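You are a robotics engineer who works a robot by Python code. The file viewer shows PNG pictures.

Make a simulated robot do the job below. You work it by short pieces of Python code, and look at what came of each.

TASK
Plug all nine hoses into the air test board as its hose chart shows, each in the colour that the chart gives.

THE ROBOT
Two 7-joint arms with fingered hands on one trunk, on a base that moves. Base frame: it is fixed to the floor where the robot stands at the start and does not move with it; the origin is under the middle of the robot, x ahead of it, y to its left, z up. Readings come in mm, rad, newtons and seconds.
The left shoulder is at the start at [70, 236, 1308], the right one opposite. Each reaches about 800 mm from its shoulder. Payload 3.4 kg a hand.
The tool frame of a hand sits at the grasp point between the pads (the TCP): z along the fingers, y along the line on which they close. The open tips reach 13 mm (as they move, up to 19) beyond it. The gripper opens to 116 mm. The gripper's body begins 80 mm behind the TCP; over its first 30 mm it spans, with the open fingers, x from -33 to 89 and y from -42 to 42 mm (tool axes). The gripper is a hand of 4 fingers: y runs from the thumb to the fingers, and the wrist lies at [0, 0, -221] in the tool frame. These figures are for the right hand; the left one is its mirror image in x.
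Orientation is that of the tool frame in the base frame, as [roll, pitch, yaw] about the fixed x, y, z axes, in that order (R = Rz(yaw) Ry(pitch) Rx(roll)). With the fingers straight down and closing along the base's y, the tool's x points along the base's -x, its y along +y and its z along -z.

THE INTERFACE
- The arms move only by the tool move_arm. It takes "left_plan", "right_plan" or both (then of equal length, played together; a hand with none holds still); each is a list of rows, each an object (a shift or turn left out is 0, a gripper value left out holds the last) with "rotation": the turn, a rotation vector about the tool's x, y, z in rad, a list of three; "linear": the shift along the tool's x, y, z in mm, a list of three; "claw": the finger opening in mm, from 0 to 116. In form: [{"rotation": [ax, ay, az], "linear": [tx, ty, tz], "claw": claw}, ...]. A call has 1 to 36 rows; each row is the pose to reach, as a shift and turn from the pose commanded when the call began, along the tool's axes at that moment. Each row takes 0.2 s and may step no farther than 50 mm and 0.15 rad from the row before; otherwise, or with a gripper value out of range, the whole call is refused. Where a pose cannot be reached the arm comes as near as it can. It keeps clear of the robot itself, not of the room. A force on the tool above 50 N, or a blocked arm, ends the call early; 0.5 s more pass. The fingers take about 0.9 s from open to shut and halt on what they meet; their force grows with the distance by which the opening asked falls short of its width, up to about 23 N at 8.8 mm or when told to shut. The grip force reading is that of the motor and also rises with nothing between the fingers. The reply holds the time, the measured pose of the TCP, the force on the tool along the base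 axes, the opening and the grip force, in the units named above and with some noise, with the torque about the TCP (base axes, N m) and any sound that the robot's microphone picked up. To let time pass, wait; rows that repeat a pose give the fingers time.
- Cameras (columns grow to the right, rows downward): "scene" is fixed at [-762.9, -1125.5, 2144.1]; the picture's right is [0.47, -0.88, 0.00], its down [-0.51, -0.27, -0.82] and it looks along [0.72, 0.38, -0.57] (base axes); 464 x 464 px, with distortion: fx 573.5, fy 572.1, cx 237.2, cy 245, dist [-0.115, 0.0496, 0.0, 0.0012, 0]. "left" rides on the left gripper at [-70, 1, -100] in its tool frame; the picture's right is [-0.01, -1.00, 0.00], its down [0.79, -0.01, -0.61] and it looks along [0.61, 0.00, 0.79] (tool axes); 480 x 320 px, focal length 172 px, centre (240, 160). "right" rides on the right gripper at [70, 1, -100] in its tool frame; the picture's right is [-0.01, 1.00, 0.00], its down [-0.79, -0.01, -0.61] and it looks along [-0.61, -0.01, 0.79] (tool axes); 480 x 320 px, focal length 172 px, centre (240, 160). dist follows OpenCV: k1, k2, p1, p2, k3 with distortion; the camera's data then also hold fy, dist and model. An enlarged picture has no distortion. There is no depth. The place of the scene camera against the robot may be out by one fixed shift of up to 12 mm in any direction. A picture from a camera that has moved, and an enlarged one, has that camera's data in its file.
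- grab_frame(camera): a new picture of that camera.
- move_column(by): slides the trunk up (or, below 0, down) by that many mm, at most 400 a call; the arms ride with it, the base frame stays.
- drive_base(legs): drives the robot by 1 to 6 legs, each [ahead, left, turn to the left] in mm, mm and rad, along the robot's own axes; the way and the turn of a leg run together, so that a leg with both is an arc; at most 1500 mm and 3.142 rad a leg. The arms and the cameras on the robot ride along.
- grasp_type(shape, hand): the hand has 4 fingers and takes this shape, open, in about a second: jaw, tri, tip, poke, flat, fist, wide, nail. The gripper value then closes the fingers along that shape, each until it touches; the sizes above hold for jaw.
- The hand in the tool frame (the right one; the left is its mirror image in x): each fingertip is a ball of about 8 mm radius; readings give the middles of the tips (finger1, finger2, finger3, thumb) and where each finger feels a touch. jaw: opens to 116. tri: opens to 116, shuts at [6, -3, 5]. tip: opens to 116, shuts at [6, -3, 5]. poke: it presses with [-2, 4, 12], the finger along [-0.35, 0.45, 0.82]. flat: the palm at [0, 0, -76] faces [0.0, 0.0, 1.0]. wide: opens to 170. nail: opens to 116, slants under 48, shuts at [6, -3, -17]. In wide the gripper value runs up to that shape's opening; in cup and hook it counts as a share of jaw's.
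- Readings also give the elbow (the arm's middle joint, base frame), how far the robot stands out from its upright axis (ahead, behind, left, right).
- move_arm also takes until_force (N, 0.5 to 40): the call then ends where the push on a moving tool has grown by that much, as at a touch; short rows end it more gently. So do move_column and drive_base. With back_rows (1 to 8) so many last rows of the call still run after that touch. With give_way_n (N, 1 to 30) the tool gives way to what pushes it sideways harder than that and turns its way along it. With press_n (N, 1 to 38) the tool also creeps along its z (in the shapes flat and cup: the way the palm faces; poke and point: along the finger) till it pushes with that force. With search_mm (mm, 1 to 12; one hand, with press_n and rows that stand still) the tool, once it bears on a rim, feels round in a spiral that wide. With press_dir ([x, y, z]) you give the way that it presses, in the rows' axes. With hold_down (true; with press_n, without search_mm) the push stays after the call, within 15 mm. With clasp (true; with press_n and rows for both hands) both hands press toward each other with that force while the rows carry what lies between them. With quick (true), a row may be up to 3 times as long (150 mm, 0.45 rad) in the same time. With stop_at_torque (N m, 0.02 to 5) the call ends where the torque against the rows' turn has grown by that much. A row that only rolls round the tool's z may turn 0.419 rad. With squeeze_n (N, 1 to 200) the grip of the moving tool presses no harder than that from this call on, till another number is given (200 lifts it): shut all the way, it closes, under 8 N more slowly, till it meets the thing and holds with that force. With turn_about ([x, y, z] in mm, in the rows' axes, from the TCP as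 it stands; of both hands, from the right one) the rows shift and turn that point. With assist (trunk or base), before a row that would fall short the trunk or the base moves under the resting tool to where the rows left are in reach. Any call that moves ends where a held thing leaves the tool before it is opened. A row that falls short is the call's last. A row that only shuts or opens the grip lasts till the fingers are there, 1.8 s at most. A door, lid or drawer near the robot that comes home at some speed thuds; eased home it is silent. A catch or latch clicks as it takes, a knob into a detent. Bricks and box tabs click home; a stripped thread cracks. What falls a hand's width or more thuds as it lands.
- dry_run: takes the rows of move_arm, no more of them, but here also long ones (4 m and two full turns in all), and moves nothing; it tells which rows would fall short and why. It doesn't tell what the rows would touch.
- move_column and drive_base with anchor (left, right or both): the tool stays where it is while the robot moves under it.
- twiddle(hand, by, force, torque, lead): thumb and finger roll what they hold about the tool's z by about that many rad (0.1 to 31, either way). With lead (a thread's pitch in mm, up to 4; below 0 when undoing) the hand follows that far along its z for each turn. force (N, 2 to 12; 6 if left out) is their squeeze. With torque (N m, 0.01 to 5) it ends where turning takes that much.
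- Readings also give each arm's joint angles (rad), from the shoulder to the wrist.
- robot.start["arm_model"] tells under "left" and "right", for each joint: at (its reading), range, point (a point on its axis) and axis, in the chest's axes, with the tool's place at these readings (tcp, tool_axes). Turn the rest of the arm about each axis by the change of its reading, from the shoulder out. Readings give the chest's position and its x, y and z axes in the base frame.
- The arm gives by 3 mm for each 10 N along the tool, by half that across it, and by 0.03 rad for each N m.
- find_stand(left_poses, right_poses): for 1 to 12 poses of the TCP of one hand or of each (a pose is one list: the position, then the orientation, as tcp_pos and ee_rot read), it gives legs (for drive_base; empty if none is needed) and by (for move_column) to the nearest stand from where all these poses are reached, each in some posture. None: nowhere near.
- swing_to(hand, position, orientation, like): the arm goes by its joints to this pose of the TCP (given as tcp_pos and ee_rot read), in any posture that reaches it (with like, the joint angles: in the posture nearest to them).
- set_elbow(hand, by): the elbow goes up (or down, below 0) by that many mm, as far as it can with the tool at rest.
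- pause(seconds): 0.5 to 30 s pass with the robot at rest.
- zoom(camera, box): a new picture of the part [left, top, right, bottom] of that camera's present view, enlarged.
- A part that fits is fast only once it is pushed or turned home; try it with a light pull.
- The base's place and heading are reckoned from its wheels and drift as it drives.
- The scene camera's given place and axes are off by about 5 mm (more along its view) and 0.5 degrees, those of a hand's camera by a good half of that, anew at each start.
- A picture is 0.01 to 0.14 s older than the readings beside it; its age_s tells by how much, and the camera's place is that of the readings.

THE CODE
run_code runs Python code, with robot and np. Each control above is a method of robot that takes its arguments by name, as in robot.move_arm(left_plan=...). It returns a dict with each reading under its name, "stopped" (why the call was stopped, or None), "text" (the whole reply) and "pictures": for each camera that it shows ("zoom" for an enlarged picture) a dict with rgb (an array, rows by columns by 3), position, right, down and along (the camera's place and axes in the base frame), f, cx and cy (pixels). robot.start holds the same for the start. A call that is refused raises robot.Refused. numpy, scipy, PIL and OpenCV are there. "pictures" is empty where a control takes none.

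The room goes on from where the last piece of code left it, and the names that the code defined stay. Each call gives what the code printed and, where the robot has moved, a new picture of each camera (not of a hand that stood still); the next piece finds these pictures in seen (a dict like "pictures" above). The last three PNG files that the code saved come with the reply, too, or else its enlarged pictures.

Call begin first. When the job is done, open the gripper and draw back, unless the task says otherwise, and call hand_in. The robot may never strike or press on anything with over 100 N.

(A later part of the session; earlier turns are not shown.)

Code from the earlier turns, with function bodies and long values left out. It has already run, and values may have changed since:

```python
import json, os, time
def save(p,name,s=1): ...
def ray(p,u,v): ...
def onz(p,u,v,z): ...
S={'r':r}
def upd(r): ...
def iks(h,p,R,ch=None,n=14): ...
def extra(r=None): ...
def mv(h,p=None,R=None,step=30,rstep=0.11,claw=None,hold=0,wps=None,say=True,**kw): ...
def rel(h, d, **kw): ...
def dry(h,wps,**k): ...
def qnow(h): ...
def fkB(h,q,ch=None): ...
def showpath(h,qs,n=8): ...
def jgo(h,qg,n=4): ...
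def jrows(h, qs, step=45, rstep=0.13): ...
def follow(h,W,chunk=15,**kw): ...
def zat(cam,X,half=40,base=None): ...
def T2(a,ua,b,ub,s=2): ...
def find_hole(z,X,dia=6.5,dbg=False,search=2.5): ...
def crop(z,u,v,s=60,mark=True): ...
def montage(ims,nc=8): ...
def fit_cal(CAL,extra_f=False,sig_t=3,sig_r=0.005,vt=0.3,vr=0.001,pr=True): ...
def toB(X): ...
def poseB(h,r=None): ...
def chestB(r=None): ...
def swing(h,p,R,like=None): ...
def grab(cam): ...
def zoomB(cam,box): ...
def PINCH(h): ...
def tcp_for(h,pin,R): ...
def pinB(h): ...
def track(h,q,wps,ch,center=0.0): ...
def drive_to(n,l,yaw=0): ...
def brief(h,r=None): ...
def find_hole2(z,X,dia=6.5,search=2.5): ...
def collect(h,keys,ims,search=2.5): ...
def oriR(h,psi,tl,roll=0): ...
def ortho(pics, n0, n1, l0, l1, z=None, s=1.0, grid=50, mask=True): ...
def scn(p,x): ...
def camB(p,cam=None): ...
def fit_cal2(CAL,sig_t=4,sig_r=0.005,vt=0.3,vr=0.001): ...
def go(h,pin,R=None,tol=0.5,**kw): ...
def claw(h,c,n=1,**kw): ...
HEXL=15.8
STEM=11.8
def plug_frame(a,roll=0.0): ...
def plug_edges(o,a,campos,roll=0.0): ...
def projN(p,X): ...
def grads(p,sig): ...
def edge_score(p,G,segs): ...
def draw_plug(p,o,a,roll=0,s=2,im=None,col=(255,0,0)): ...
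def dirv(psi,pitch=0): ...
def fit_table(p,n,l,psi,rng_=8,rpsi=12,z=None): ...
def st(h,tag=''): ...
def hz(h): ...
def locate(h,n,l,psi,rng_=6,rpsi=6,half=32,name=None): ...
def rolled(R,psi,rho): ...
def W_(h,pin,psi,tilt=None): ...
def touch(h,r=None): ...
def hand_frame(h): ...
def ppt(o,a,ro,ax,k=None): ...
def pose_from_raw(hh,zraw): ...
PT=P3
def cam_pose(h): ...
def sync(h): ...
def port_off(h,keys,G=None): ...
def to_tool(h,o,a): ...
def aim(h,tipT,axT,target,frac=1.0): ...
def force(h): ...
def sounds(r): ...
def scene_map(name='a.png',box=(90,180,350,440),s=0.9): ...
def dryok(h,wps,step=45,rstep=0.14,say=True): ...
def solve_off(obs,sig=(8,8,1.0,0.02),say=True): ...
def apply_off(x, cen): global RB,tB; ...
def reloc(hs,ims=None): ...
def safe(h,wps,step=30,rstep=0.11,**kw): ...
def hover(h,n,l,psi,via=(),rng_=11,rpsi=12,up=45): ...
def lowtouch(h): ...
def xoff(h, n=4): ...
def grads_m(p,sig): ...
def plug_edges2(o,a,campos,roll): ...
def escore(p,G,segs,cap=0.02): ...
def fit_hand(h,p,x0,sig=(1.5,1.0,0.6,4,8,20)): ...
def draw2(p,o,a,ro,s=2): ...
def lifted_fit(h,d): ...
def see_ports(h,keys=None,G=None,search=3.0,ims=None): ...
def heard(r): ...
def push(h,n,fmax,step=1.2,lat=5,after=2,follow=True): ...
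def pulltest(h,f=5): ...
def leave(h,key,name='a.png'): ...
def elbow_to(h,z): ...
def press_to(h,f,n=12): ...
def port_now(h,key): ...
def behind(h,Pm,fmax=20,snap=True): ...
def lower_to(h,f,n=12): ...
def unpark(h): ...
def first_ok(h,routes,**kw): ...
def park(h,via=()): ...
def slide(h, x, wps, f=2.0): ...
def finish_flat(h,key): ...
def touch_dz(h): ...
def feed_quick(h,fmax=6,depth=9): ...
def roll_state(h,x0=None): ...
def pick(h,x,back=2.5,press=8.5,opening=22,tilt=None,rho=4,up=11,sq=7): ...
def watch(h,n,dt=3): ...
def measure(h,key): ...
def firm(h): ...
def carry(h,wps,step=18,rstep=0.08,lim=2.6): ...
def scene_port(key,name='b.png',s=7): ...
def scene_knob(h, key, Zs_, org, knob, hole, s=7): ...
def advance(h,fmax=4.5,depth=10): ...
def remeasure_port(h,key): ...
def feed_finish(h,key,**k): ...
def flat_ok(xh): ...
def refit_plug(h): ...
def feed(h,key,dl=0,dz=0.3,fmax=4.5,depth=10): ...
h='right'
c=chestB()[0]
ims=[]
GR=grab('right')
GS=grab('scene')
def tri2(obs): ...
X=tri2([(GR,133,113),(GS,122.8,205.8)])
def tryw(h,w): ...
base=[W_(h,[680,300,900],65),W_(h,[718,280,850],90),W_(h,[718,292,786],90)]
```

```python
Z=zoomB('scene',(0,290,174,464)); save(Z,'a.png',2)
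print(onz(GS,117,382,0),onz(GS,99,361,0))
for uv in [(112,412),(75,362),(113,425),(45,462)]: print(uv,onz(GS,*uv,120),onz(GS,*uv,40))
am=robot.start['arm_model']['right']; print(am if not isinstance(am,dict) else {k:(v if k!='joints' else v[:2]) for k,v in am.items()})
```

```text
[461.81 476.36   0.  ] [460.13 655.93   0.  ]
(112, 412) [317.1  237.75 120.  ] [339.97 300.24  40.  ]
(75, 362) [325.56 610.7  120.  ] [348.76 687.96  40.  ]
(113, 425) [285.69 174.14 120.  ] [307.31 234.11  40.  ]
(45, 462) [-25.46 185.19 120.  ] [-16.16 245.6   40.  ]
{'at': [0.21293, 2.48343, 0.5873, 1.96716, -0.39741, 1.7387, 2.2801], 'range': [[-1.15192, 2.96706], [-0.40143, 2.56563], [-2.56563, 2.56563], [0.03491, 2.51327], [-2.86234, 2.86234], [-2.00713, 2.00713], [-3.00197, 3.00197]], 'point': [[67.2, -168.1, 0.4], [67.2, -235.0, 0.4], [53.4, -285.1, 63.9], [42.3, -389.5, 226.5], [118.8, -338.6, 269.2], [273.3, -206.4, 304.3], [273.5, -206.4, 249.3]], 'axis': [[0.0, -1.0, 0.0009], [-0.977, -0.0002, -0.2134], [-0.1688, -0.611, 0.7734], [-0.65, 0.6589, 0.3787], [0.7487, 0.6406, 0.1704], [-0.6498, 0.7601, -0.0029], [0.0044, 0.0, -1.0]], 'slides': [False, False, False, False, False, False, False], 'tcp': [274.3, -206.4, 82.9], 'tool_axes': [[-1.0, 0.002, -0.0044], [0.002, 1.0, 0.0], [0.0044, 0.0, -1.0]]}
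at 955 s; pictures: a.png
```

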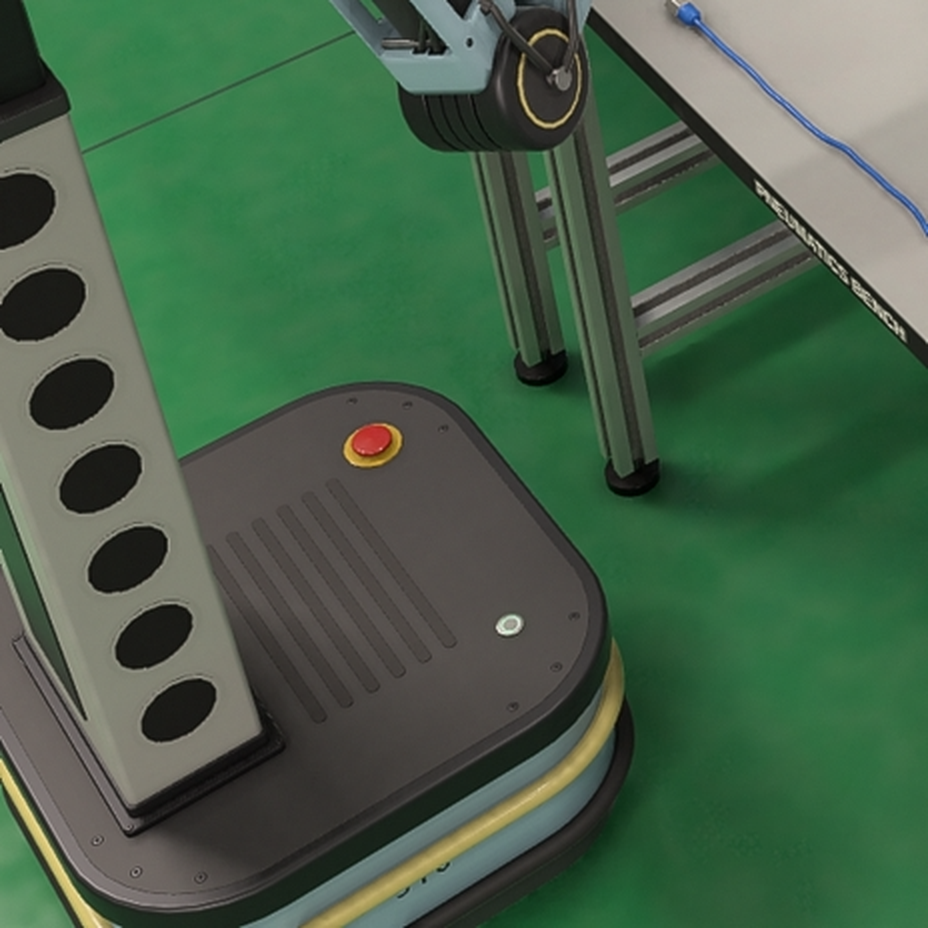

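```python
def shifted(w,d): return [(p-np.array(d,float),R) for p,R in w]
tail=[W_(h,[700,330,820],90),W_(h,[600,440,840],90),W_(h,[500,540,860],90),W_(h,[470,470,790],90)]
for d in ([40,0,0],[40,0,-30],[40,40,-30],[45,70,-30],[45,70,0]):
    print(d,dryok(h,shifted(base+tail,d),say=True))
```

```text
DRY: right hand would fall short: row 11 (row 11: the arm is stretched; short by 30.0 mm and 0.0 rad; another posture of the arm reaches the last pose; with assist the robot looks for a place from which the rows are in reach)
right fingertips at the last pose, as now bent (base frame): [[650.0, 254.0, 826.0], [647.0, 247.0, 789.0], [525.0, 299.0, 788.0], [529.0, 307.0, 825.0]]
[40, 0, 0] False
[40, 0, -30] True
[40, 40, -30] True
[45, 70, -30] True
DRY: right hand would fall short: row 11, 13, 14, 15, 16, 17, 18, 19, 20, 21, 22, 23, 24 (row 11: the arm is stretched; short by 34.0 mm and 0.0 rad; another posture of the arm reaches the last pose; with assist the robot looks for a place from which the rows are in reach)
right fingertips at the last pose, as now bent (base frame): [[618.0, 192.0, 825.0], [615.0, 184.0, 788.0], [493.0, 236.0, 788.0], [497.0, 245.0, 825.0]]
[45, 70, 0] False
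at 955 s; pictures: scene
```

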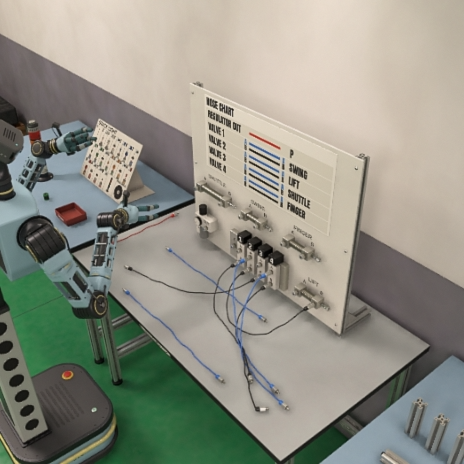

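```python
drive_to(141,322); upd(robot.move_column(by=-45)); extra(); print(chestB()[0])
ims=[]; x=reloc([h],ims); print(chestB()[0])
x=hover(h,720,294,90,via=[W_(h,[680,300,900],65)]); print(toB(S['r']['right_elbow']))
```

```text
chest [ 141.65  322.44 1169.6 ] yaw 0.3738970653096895 None
[ 143.08  322.4  1125.  ]
ports ['OUT'] off [ 0.7   1.44 -0.  ] yaw mrad 0.0 sd [1.36 0.72 0.98] 20.0 max px 0.0
[ 142.48  321.   1125.1 ]
right t 961.5 stop None pin [720.3 278.3 830.5] z [ 0.    0.97 -0.24] F [ 0.5  0.1 -0.1] gap 31.6 grip 0.1 q [ 0.82  0.31 -0.64  0.81  2.   -1.35 -0.07] el [420.  18. 962.]
plug [719.02 291.47  91.94] score 0.313
[420.18  19.03 961.3 ]
at 962 s; pictures: scene, right, left, a.png
```

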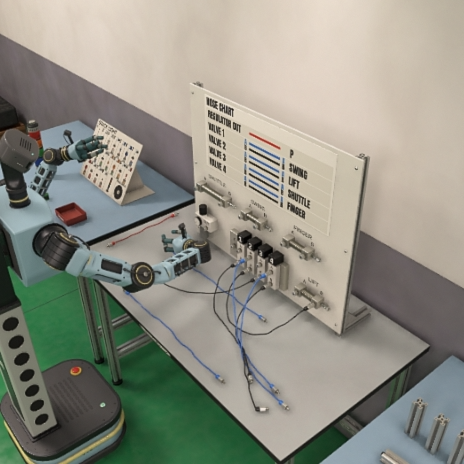

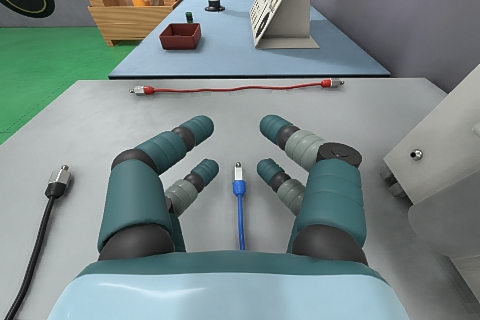

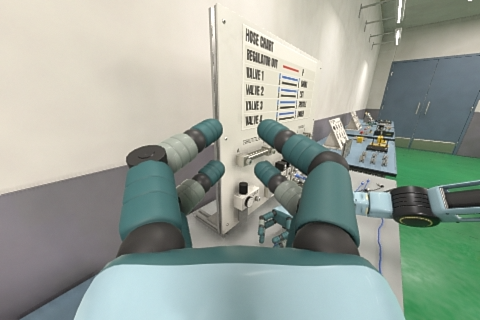

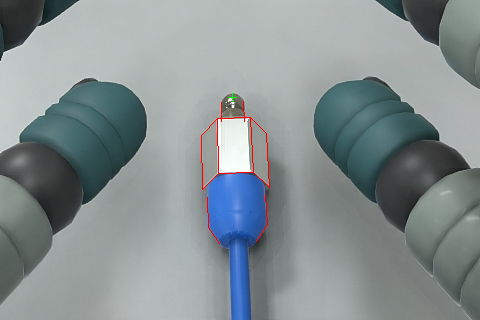

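```python
xh=pick(h,x,rho=4,back=3.5); print(xh, flat_ok(xh))
```

```text
refit [719.59 290.63  92.46] 0.341
down t 973.3 pin [718.2 290.2 788.6] F [1.2 0.8 8.1] gap 22.5 grip 0.1 tips [-18.5, 19.5, 4.3] [-19.0, -19.0, 3.0] right_touch: [-, [-24.2, 19.9, 11.9], -, -] 
closed t 974.5 pin [719.1 289.  786.7] F [2.5 0.5 8.9] gap 8.8 grip 0.1 tips [-18.8, 17.1, 5.9] [-19.0, -13.6, 5.4] right_touch: [-, [-23.5, 18.2, 13.4], [-20.5, -5.7, 5.0], -] 
offset 0.13750000000000284
 t 979.4 pin [715.4 288.6 793.1] F [ 0.1  0.  -0.4] gap 7.0 grip 6.9 tips [-19.2, 13.3, 5.2] [-19.3, -12.8, 5.4] right_touch: [-, [-18.0, 6.6, 5.2], [-19.5, -6.6, 4.7], -] 
   in hand [  0.16   0.08   0.81  -0.47   0.98 -24.85]
[  0.16   0.08   0.81  -0.47   0.98 -24.85] True
at 979 s; pictures: scene, right, a.png
```

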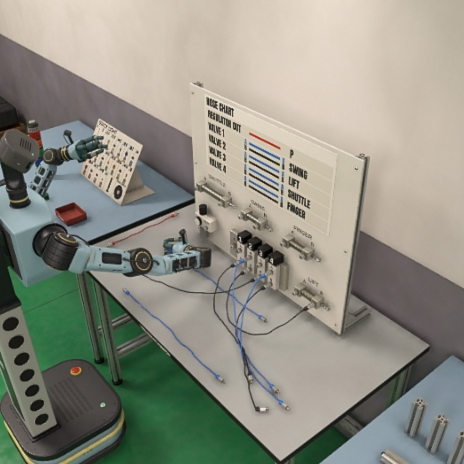

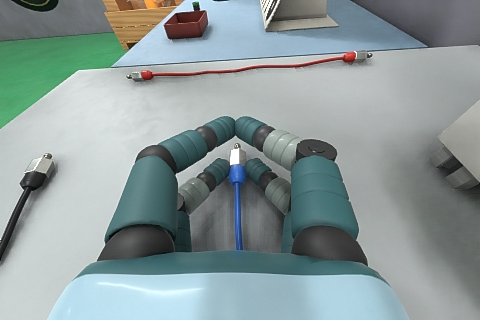

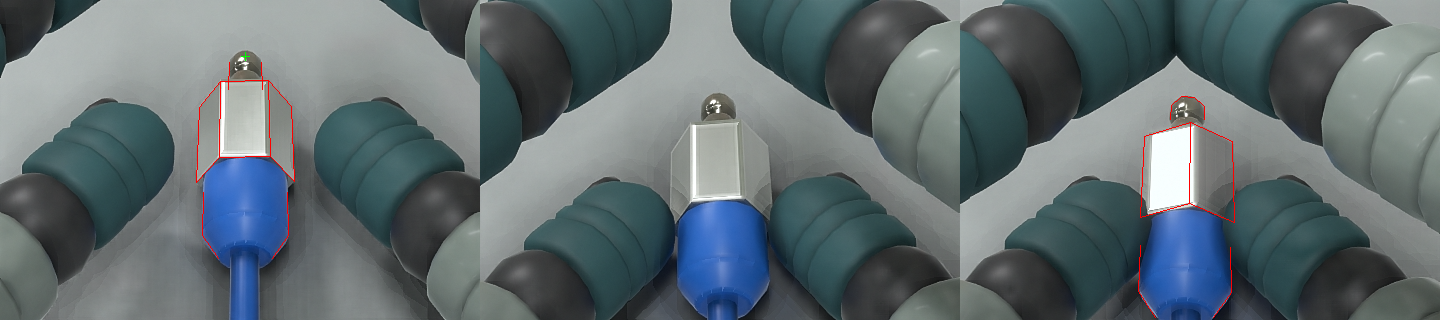

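```python
ok=carry(h,[W_(h,[705,370,815],92),W_(h,[660,450,845],95),W_(h,[590,520,860],95),W_(h,[520,545,860],95)]); print(ok, toB(S['r']['right_elbow']))
z=scene_map(s=1.0)
```

```text
at [708. 371. 816.] F [ 0.5 -0.  -0.4] dz -0.5499999999999972 [-18.7, 7.3, 5.0] [-20.4, -7.1, 5.1] [] 
  at [658. 451. 845.] F [ 0.3  0.2 -0.2] dz 1.1999999999999993 [-17.5, 7.3, 4.5] [-18.1, -6.8, 4.8] [] 
  at [591. 520. 862.] F [-0.1  0.  -0.1] dz 0.4499999999999993 [-18.0, 7.4, 4.9] [-19.1, -7.0, 4.6] [] 
  at [519. 542. 860.] F [-0.3 -0.1 -0.1] dz 0.14999999999999858 [-18.4, 6.8, 6.1] [-19.3, -6.6, 5.2] [] 
True [368.83  72.89 902.9 ]
at 986 s; pictures: scene, right, c.png, a.png
```

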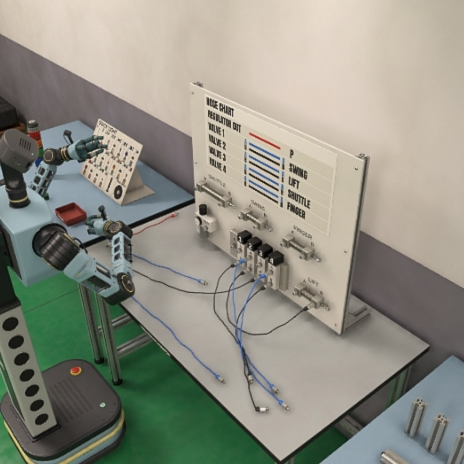

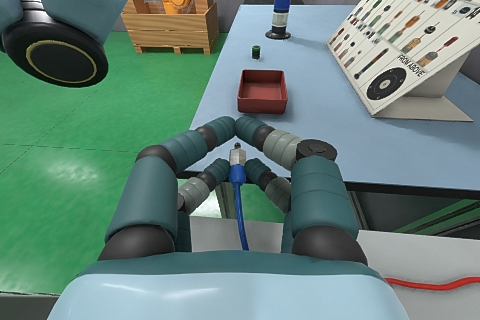

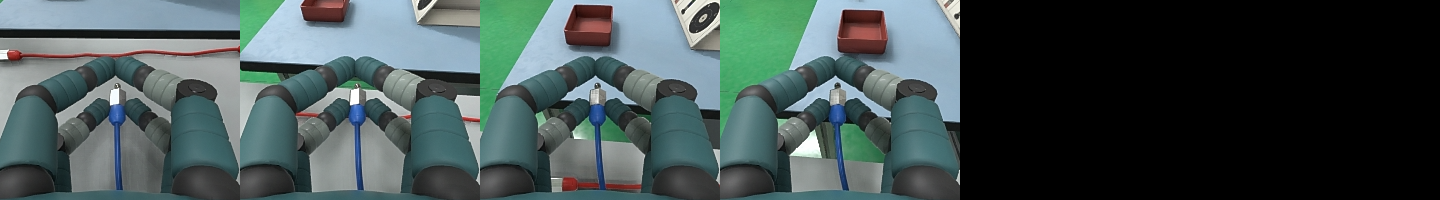

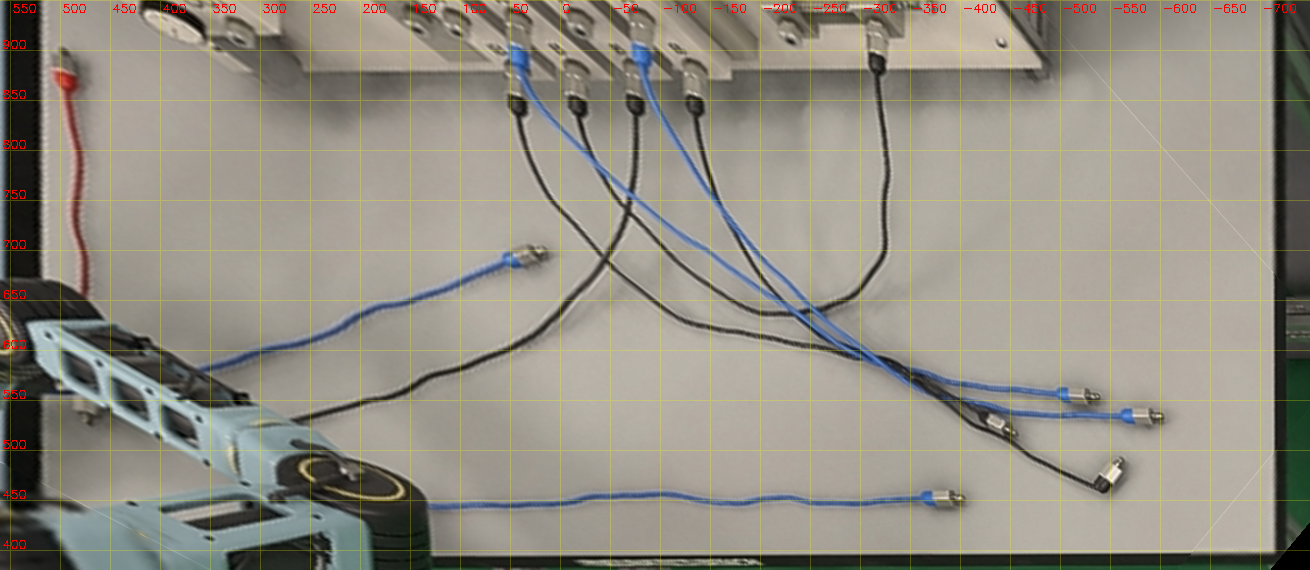

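```python
ok=carry(h,[W_(h,[475,520,845],92),W_(h,[465,482,815],90),W_(h,[465,478,795],90)]); print(ok, toB(S['r']['right_elbow']))
lower_to(h,1.5); st(h,'down')
claw(h,24); rel(h,[0,-5,50],step=12,hold=1,say=False)
safe(h,[W_(h,[520,440,920],70)],claw=60,hold=1)
z=scene_map(s=1.0)
```

```text
at [474. 522. 844.] F [-0.5 -0.3 -0.1] dz 0.6499999999999986 [-17.6, 6.7, 5.3] [-19.1, -7.3, 4.9] [] 
  at [465. 482. 815.] F [-0.1 -0.5 -0.2] dz 0.8500000000000014 [-17.1, 8.1, 4.9] [-19.2, -7.0, 4.9] [] 
  at [464. 478. 794.] F [ 0.1  0.3 -0.5] dz 0.6000000000000014 [-18.5, 6.5, 5.4] [-18.3, -6.6, 5.5] [] 
True [308.03   4.82 880.6 ]
down t 994.4 pin [465.2 477.4 788.8] F [-0.4 -0.2  3.6] gap 6.9 grip 7.1 tips [-19.6, 11.8, 4.8] [-19.3, -12.8, 5.4] right_touch: [-, [-18.3, 7.5, 4.4], [-19.1, -6.7, 5.1], -] 
right t 998.6 stop None pin [521.  439.1 919.6] z [ 0.33  0.91 -0.24] F [0.3 0.  0.3] gap 59.7 grip 0.1 q [ 0.25  0.4  -0.82  2.22  0.75 -0.73  1.36] el [294.  -1. 878.]
at 999 s; pictures: scene, right, c.png, a.png
```

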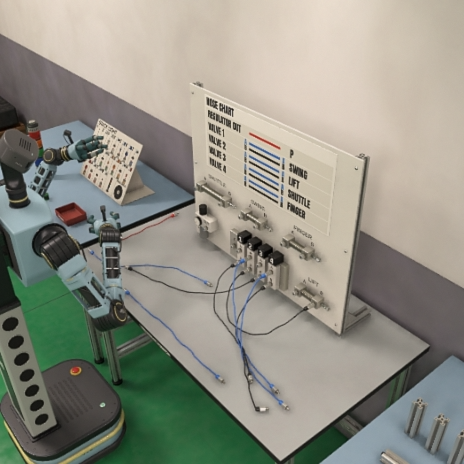

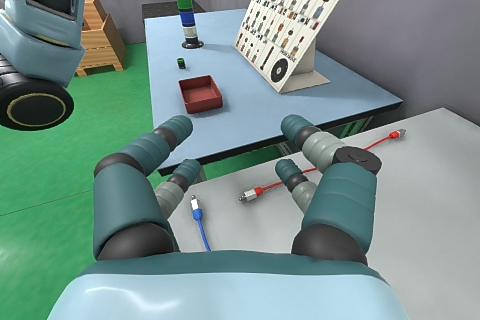

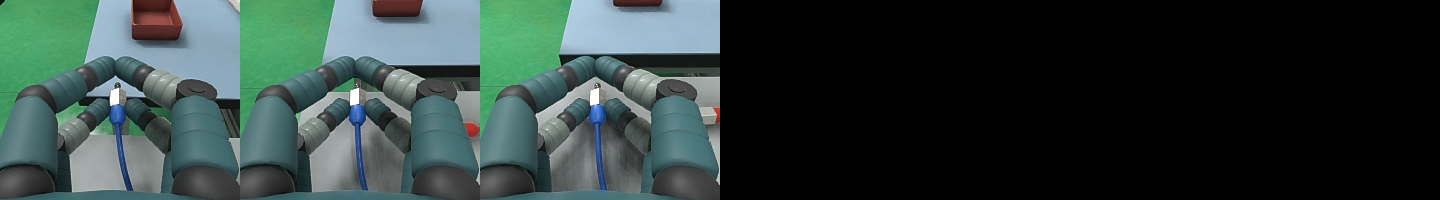

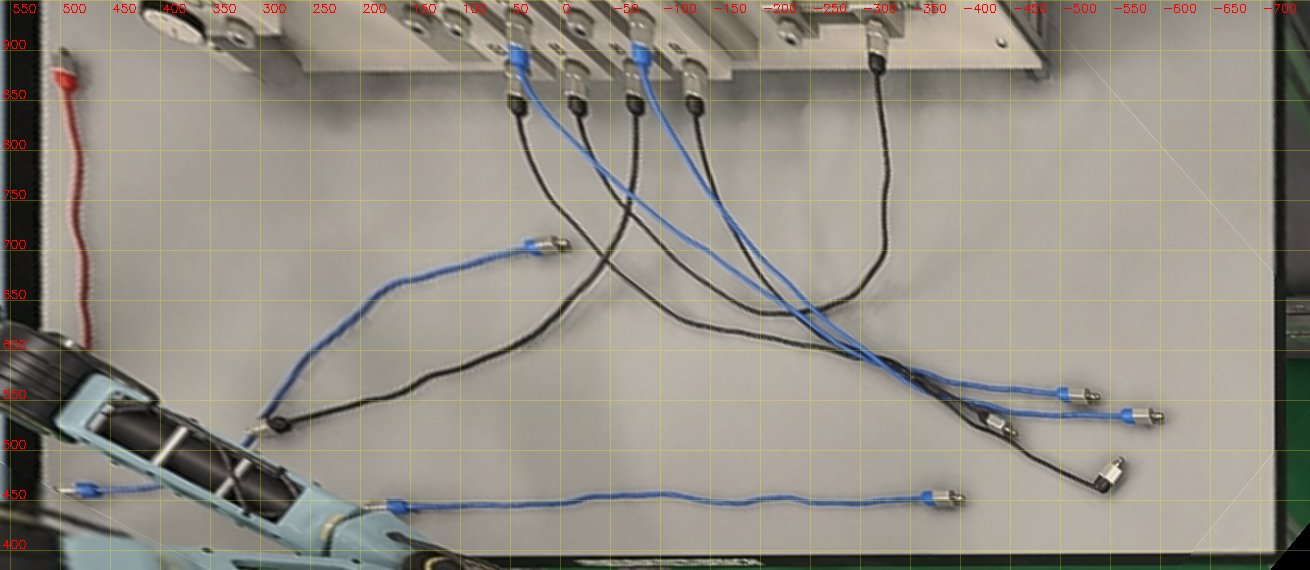

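```python
upd(robot.move_column(by=20))
park('right'); print(chestB()[0])
drive_to(138,-95)
h='left'; unpark(h)
ims=[]
```

```text
route 0
right t 1002.2 stop None pin [ 651.6  198.9 1043.7] z [0.57 0.82 0.04] F [-0.2 -0.4  0.5] gap 59.7 grip 0.1 q [ 0.1   0.83 -0.13  2.13  1.88 -0.53  0.69] el [ 261. -114.  961.]
right t 1003.2 stop None pin [ 652.5  200.9 1043. ] z [0.57 0.82 0.04] F [-0.2  0.4  0.5] gap 59.7 grip 0.0 q [ 0.08  0.51  0.03  2.13  1.62 -0.82  0.78] el [259. -51. 910.]
right t 1005.0 stop None pin [ 611.7   98.7 1194.4] z [0.61 0.73 0.31] F [-0.2  0.9 -0.1] gap 59.7 grip 0.1 q [ 0.09  0.54  0.45  2.26  1.86 -0.85  0.94] el [259. -69. 918.]
[ 141.69  320.56 1145.8 ]
chest [ 140.39  -96.07 1144.4 ] yaw 0.4408214450950111 None
left t 1009.6 stop None pin [ 669.    30.8 1053.6] z [ 0.71 -0.7   0.09] F [0.2 0.3 0.4] gap 23.0 grip 0.1 q [ 0.08  0.46 -0.02  2.18  1.37 -0.67  0.93] el [251. 259. 906.]
left t 1011.3 stop None pin [651.8 -49.4 924.5] z [ 0.55 -0.8  -0.24] F [ 0.7 -0.  -0.1] gap 23.0 grip 0.1 q [ 0.14  0.46 -0.31  2.03  1.18 -0.79  0.95] el [265. 252. 904.]
at 1011 s; pictures: scene, right, left
```

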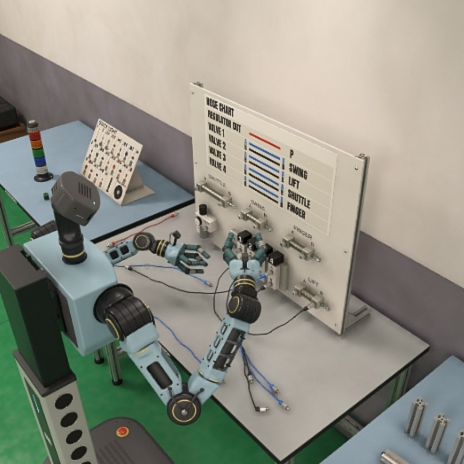

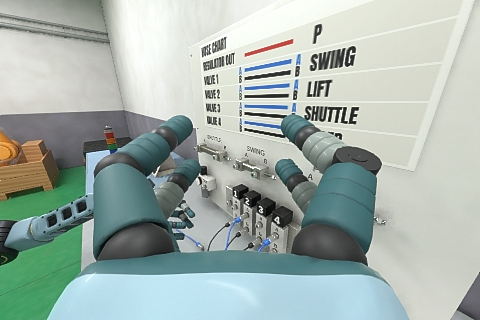

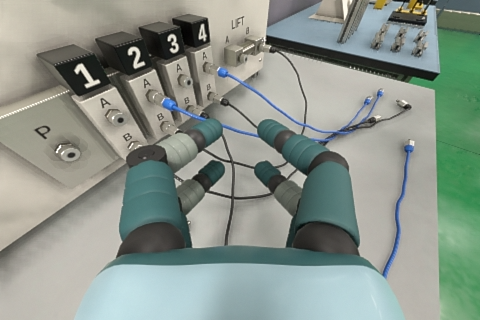

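```python
ims=[]; x=reloc([h],ims); print(chestB()[0])
w0=[W_(h,[680,20,900],-70),W_(h,[704,37,850],-85),W_(h,[704,24,786],-85)]
w1=[W_(h,[695,24,850],-80),W_(h,[690,0,925],-50),W_(h,[700,-90,940],-20),W_(h,[730,-141,920],0),W_(h,[800,-141,911],0)]
print(dryok(h,w0),dryok(h,w0+w1))
for d in ([0,-30,0],[0,-50,0],[0,-50,20],[-20,-50,0]): print(d,dryok(h,shifted(w0+w1,d)))
```

```text
ports ['P', '1A', '3A'] off [ 3.96 -6.    0.72] yaw mrad -2.7 sd [0.43 0.14 0.28] 2.8 max px 0.2
[ 136.27  -93.76 1144.9 ]
True True
[0, -30, 0] True
[0, -50, 0] True
DRY: left hand would fall short: row 7, 19 (row 7: the arm is stretched; short by 17.0 mm and 0.0 rad; another posture of the arm reaches the last pose; with assist the robot looks for a place from which the rows are in reach)
left fingertips at the last pose, as now bent (base frame): [[722.0, -382.0, 928.0], [714.0, -378.0, 891.0], [698.0, -415.0, 891.0], [706.0, -419.0, 928.0]]
[0, -50, 20] False
DRY: left hand would fall short: row 7, 20 (row 7: the arm is stretched; short by 33.0 mm and 0.0 rad; another posture of the arm reaches the last pose; with assist the robot looks for a place from which the rows are in reach)
left fingertips at the last pose, as now bent (base frame): [[740.0, -390.0, 948.0], [732.0, -386.0, 912.0], [716.0, -423.0, 911.0], [724.0, -427.0, 948.0]]
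[-20, -50, 0] False
at 1012 s; pictures: scene, 1802_zoom.png, 1803_zoom.png, 1804_zoom.png
```

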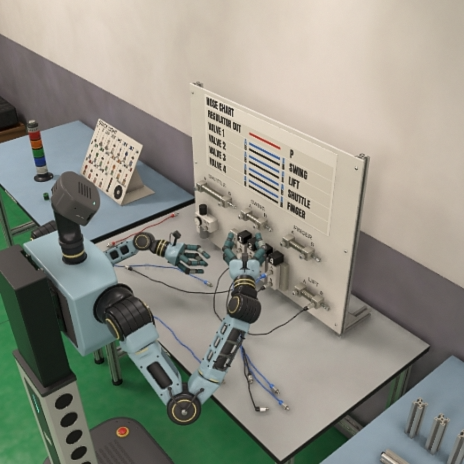

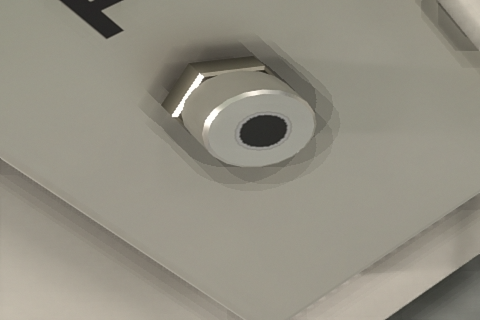

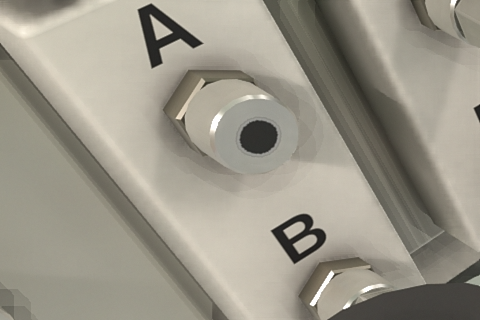

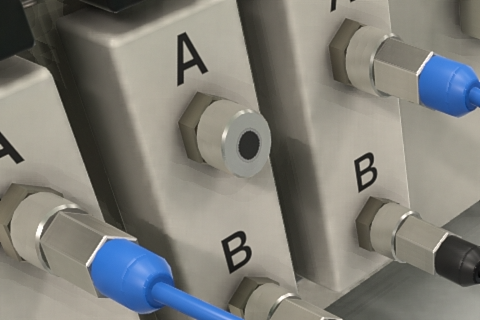

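```python
safe(h,[W_(h,[670,30,925],-60)],hold=1)
drive_to(136,-118); x=reloc([h]); print(chestB()[0])
x=hover(h,704,22,-85,via=[W_(h,[690,35,890],-75)],rng_=14,rpsi=15); print(toB(S['r']['left_elbow']))
```

```text
left t 1012.9 stop None pin [671.2  31.4 926.4] z [ 0.49 -0.84 -0.24] F [ 0.5  0.4 -0.6] gap 23.0 grip 0.1 q [ 0.2   0.56 -0.16  1.84  1.59 -0.95  0.64] el [274. 286. 921.]
chest [ 136.43 -117.46 1144.6 ] yaw -0.029767894780943886 None
ports ['P', '1A', '3A'] off [-1.3  -0.53 -0.61] yaw mrad -0.4 sd [0.43 0.24 0.33] 2.7 max px 0.4
[ 137.7  -117.57 1144.6 ]
left t 1017.0 stop None pin [702.6  35.1 832.3] z [ 0.08 -0.97 -0.24] F [-0.8 -0.   0.3] gap 28.6 grip 0.0 q [ 0.66  0.41 -0.29  0.87  1.83 -1.52 -0.09] el [383. 219. 959.]
plug [708.18  20.16 -81.22] score 0.322
[382.92 219.08 958.7 ]
at 1018 s; pictures: scene, right, left, a.png
```

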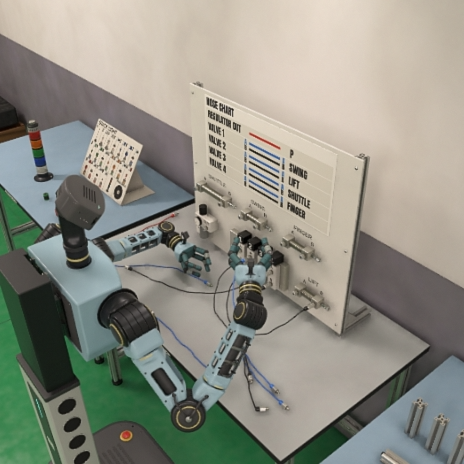

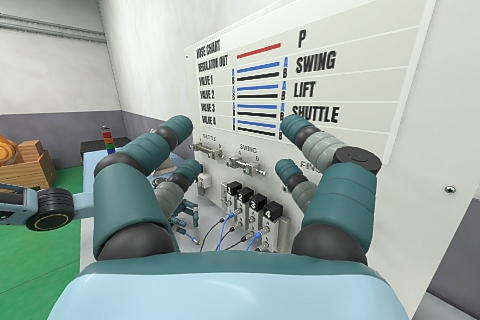

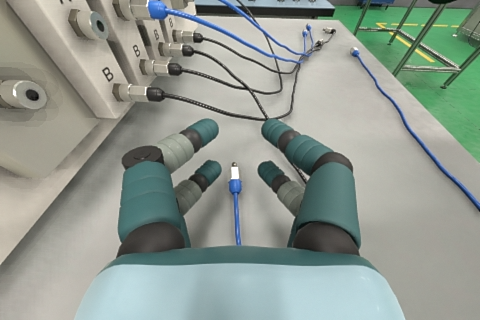

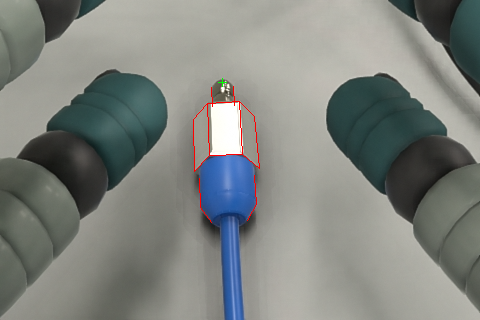

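```python
key='3A'
xh=pick(h,x,rho=-4,back=3.5); print(xh, flat_ok(xh))
if flat_ok(xh):
    os.replace('a.png','b.png')
    ok=carry(h,[W_(h,[698,26,850],-78),W_(h,[685,0,925],-50),W_(h,[700,-100,940],-18),W_(h,PT[key]-[76,0,-8],0)]); print(ok)
    if ok: print(measure(h,key))
```

```text
refit [710.34  21.55 -81.56] 0.326
down t 1023.6 pin [709.6  24.2 787.1] F [-0.3 -0.8  7.5] gap 21.9 grip 0.0 tips [19.6, 17.8, 4.0] [18.7, -19.3, 4.2] left_touch: [-, [23.3, 20.4, 12.0], -, -] 
closed t 1024.8 pin [710.9  25.5 787.3] F [ 1.6 -0.1  7.2] gap 10.1 grip 0.1 tips [19.0, 16.5, 5.1] [19.1, -11.5, 3.7] left_touch: [-, [20.6, 14.0, 8.5], [20.4, -6.0, 4.6], -] 
offset 0.0
 t 1030.3 pin [711.4  22.7 793.3] F [-0.6  0.3  0. ] gap 7.8 grip 6.7 tips [19.0, 12.8, 5.4] [19.0, -14.5, 5.8] left_touch: [-, [17.5, 6.7, 5.2], [20.2, -7.6, 5.5], -] 
   in hand [ 1.76 -0.54  0.66  0.41 -0.15 25.79]
[ 1.76 -0.54  0.66  0.41 -0.15 25.79] True
DRY: left hand would fall short: row 13 (row 13: the arm would meet the robot's body; short by 8.0 mm and 0.052 rad; another posture of the arm reaches the last pose; with assist the robot looks for a place from which the rows are in reach)
left fingertips at the last pose, as now bent (base frame): [[632.0, -413.0, 959.0], [628.0, -405.0, 921.0], [618.0, -429.0, 921.0], [627.0, -425.0, 958.0]]
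Traceback (most recent call last):
  File "code142", line 6, in <module>
    ok=carry(h,[W_(h,[698,26,850],-78),W_(h,[685,0,925],-50),W_(h,[700,-100,940],-18),W_(h,PT[key]-[76,0,-8],0)]); print(ok)
  File "code109", line 3, in carry
    if not dryok(h,wps): raise RuntimeError('not reachable')
                         ^^^^^^^^^^^^^^^^^^^^^^^^^^^^^^^^^^^
RuntimeError: not reachable
at 1030 s; pictures: scene, left, b.png
```

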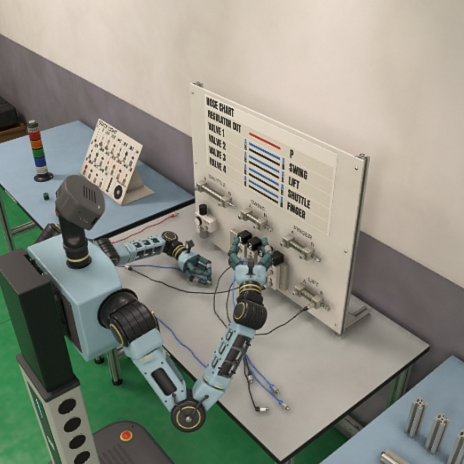

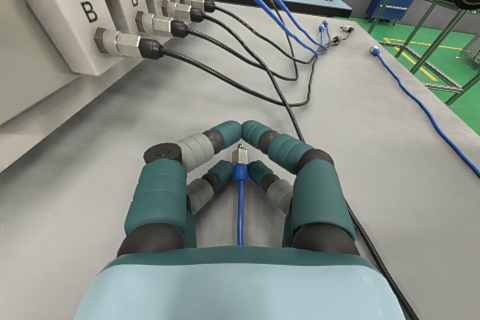

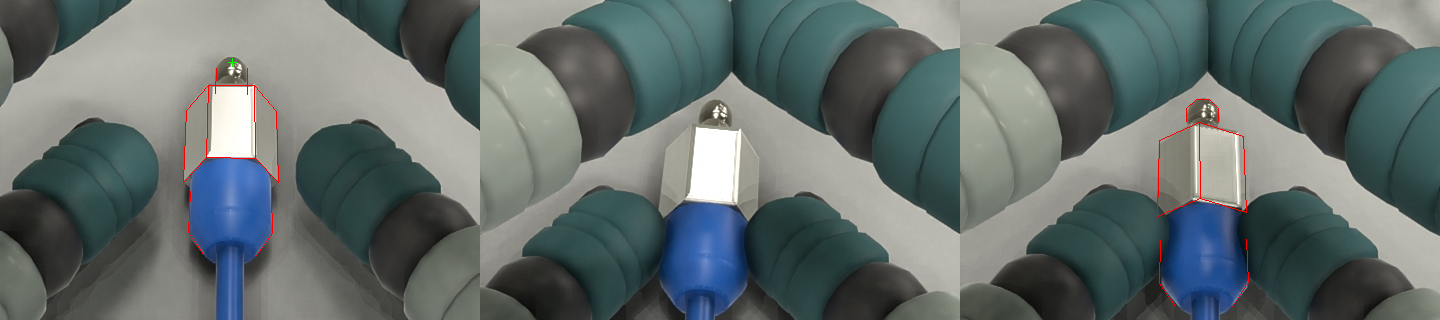

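```python
wA=[W_(h,[698,40,850],-78),W_(h,[685,20,930],-50)]
wB=[W_(h,[700,-100,940],-18),W_(h,PT[key]-[76,0,-8],0),W_(h,PT[key]-[40,0,0],3),W_(h,PT[key]-[10,0,0],0)]
for d in ([0,-30,0],[-20,-30,0],[-20,-60,0],[0,-60,0],[-30,0,0]): print(d,dryok(h,wA+shifted(wB,d),say=False))
```

```text
[0, -30, 0] False
[-20, -30, 0] True
[-20, -60, 0] True
[0, -60, 0] True
[-30, 0, 0] True
at 1030 s; pictures: scene
```

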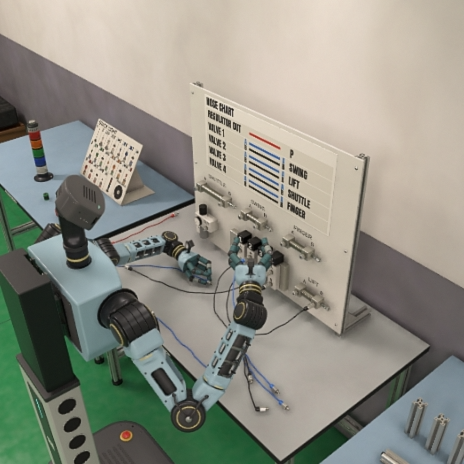

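```python
ok=carry(h,[W_(h,[705,40,850],-78),W_(h,[705,30,925],-50)])
if ok:
    upd(robot.drive_base(legs=[[-25,-45,0]])); st(h)
    ok=carry(h,wB[:2]); print(ok)
    if ok: print(measure(h,key))
```

```text
at [703.  40. 852.] F [-0.1 -0.4  0. ] dz 0.04999999999999716 [17.6, 6.7, 5.3] [20.3, -8.2, 5.1] [] 
  at [705.  31. 926.] F [-0.3 -0.2  0.3] dz 0.3999999999999986 [17.3, 6.1, 5.8] [19.9, -8.6, 5.6] [] 
 t 1036.0 pin [679.3 -13.9 925.6] F [ 0.  -0.5 -1. ] gap 7.8 grip 6.9 tips [19.0, 12.8, 5.4] [19.0, -14.5, 5.8] left_touch: [-, [17.8, 5.6, 5.3], [19.5, -7.9, 4.6], -] 
  at [ 701. -101.  939.] F [ 0.1  0.  -0.6] dz 0.3999999999999986 [18.6, 5.8, 3.2] [18.6, -8.2, 5.5] [] 
  at [ 734. -142.  920.] F [ 0.5  0.4 -0.1] dz 0.5 [17.9, 6.0, 3.7] [19.1, -8.1, 6.1] [] 
True
 t 1041.5 pin [ 734.  -141.9  920.1] F [ 0.1 -0.  -0.3] gap 7.8 grip 7.2 tips [19.0, 12.8, 5.4] [18.7, -12.9, 4.6] left_touch: [-, [17.8, 6.2, 4.2], [18.9, -7.5, 4.9], -] 
ports ['P', '1A', '3A', 'LiA'] off [ 1.85 -0.31  0.81] yaw mrad 4.1 sd [0.17 0.12 0.14] 1.1 max px 0.2
in hand [ 2.02 -0.55  0.97 -0.67  5.82 28.48] 0.586
tip-port [-48.25  -0.28  12.  ] axis [ 0.99 -0.02  0.11]
0.5857696518893402
at 1041 s; pictures: scene, right, left, c.png, a.png
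```

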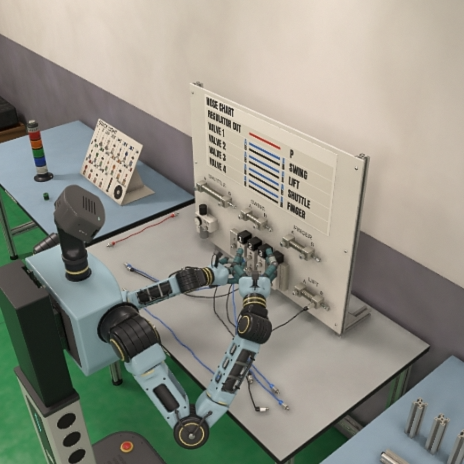

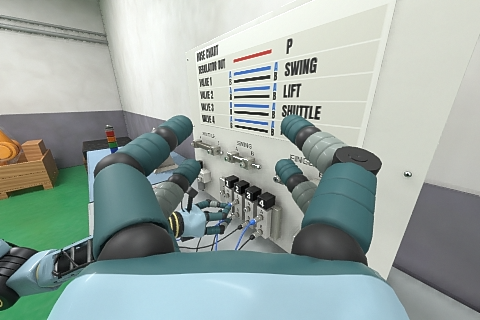

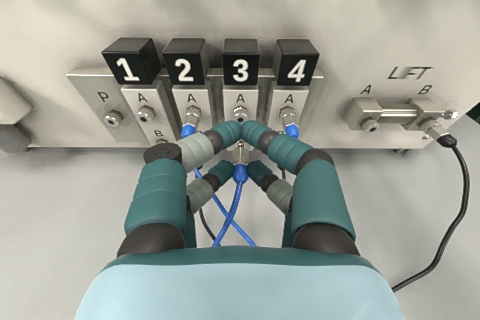

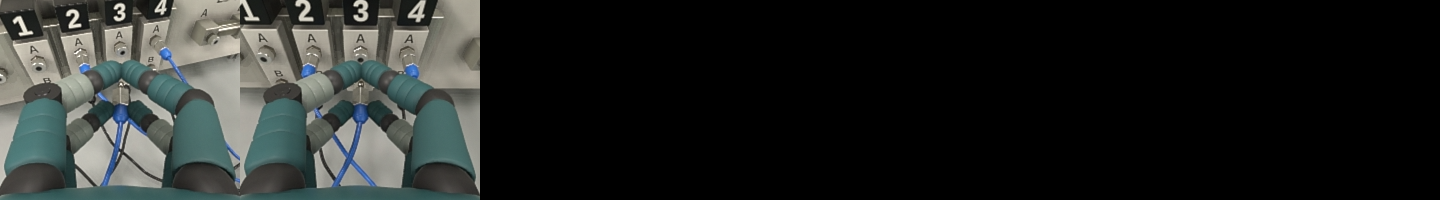

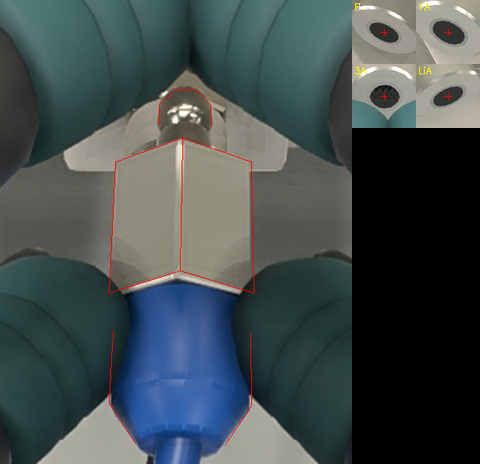

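```python
print(feed_finish(h,key))
```

```text
refit [ 1.79 -0.38  0.94 -1.7   4.03 28.11] 0.521
stand-off [-4.77 -0.13 -1.6 ] ['P', '1A']
after [ 1.07 -0.7  -0.85] F [-2.04  0.45 -0.23] [] True
None
at 1050 s; pictures: scene, left, c.png, a.png
```

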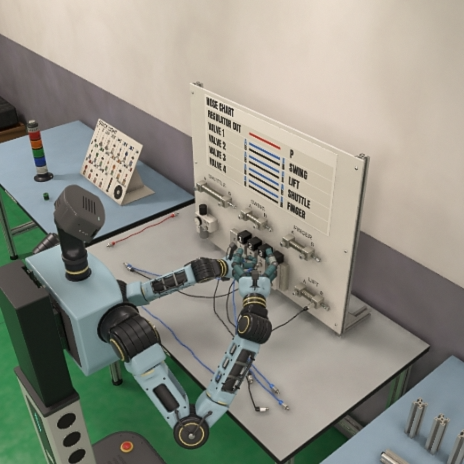

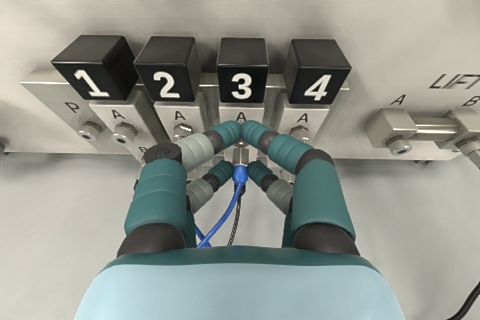

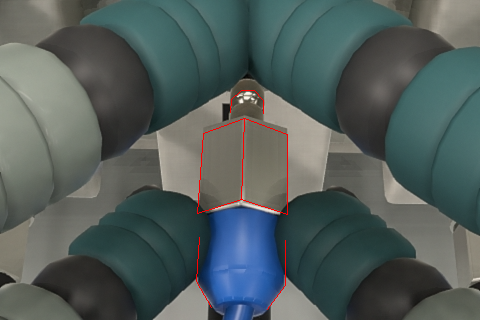

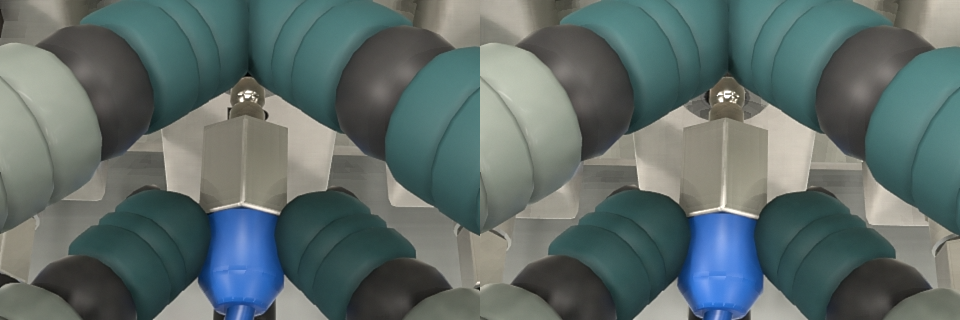

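```python
sync(h); Z=hz(h); x0=S['xh2'].copy(); res=[]
for pt in (4,9,14):
    x0[4]=pt; x0[5]=0
    xh,s_,(o,a,ro)=fit_hand(h,Z,x0,(0.7,0.6,0.4,3,3,30)); print(xh,round(s_,3),o+a*(HEXL+STEM)-S['P']); res.append(draw2(Z,o,a,ro,2)[100:500,340:640])
save(np.hstack(res),'c.png'); 
u,v=projN(Z,S['P']); print(u,v)
save(Z['rgb'][50:150,190:310],'a.png',7)
Zs_,org=scene_port(key)
```

```text
[ 1.16 -0.35  0.69 -1.49  6.27 27.52] 0.467 [ 0.72 -0.59  0.09]
[  1.3   -0.17   0.84  -2.04   9.6  -26.32] 0.522 [ 0.81 -0.67  1.92]
[ 1.33 -0.34  0.75 -1.42 10.49 28.8 ] 0.499 [ 0.81 -0.53  2.29]
243.70033625399284 98.42209798462845
at 1056 s; pictures: c.png, a.png, b.png
```

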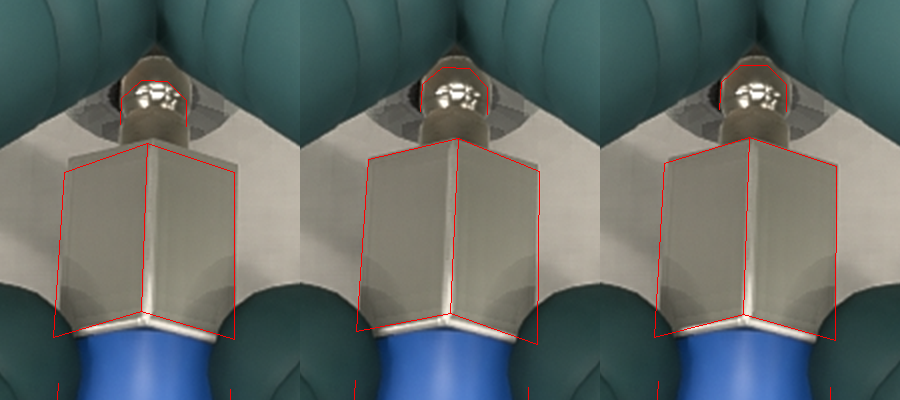

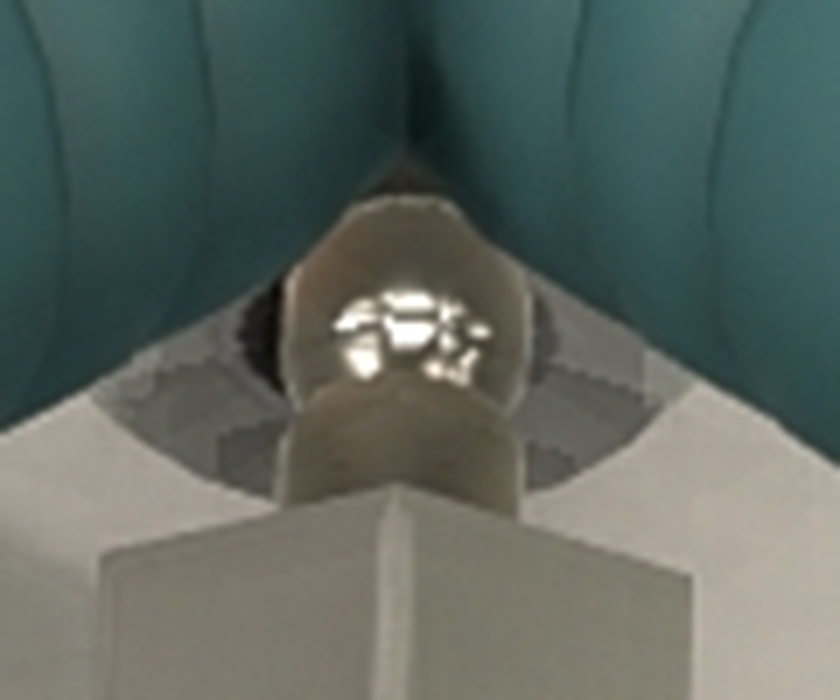

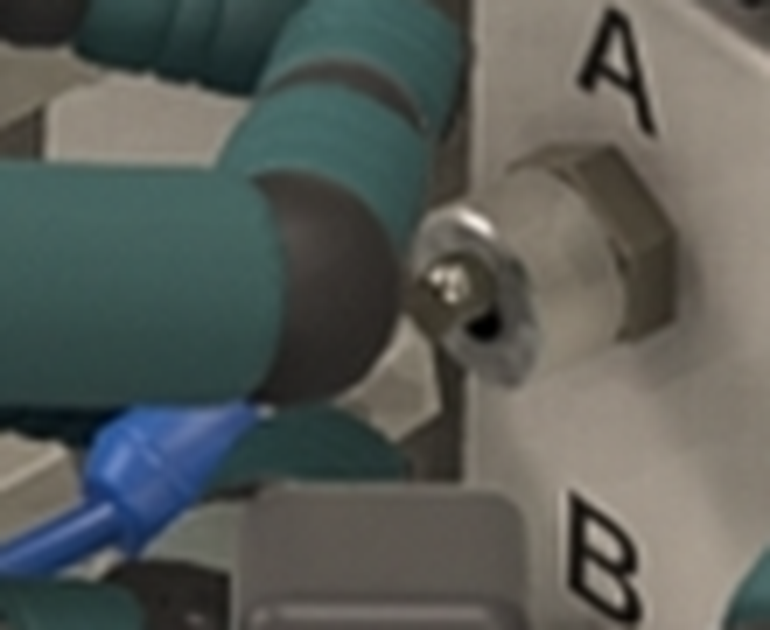

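```python
def refit_plug(h,starts=(0,4,8)):
    Z=hz(h); best=None; pxmm=Z['f']/138; G2=grads_m(Z,max(.9,0.18*pxmm))
    for dp in starts:
        x0=S['xh2'].copy(); x0[5]=0; x0[4]+=dp
        xh,s_,(o,a,ro)=fit_hand(h,Z,x0,(0.8,0.6,0.4,3,4,60)); raw=escore(Z,G2,plug_edges2(o,a,Z['position'],ro))
        if best is None or s_>best[0]: best=(s_,raw,xh,o,a,ro)
    s_,raw,xh,o,a,ro=best; print('refit',xh,round(s_,3),round(raw,3))
    if s_>0.42: S['tipT'],S['axT']=to_tool(h,o,a); S['xh2']=xh; S['Z']=Z
    return draw2(Z,o,a,ro,1)
rel(h,[-4.5,0,0],step=2,hold=2,say=False); upd(robot.pause(seconds=0.5)); sync(h)
S['xh2']=np.array([1.3,-0.3,0.8,-1.5,8,28.]); im=refit_plug(h,(0,4)); save(im,'c.png',2)
p1,R1=aim(h,S['tipT'],S['axT'],S['P']-[4,0,0],0.7); mv(h,p1,R1,step=2,rstep=0.04,hold=2,say=False)
e=remeasure_port(h,key); print(np.degrees(np.arccos(-poseB(h)[1][2,2])))
Zs_,org=scene_port(key)
```

```text
refit [  0.71  -0.14   0.69  -1.94   7.7  -26.55] 0.497 0.508
stand-off [-3.43  0.59 -1.32] ['P', '1A']
68.77661055080517
at 1059 s; pictures: scene, c.png, b.png
```

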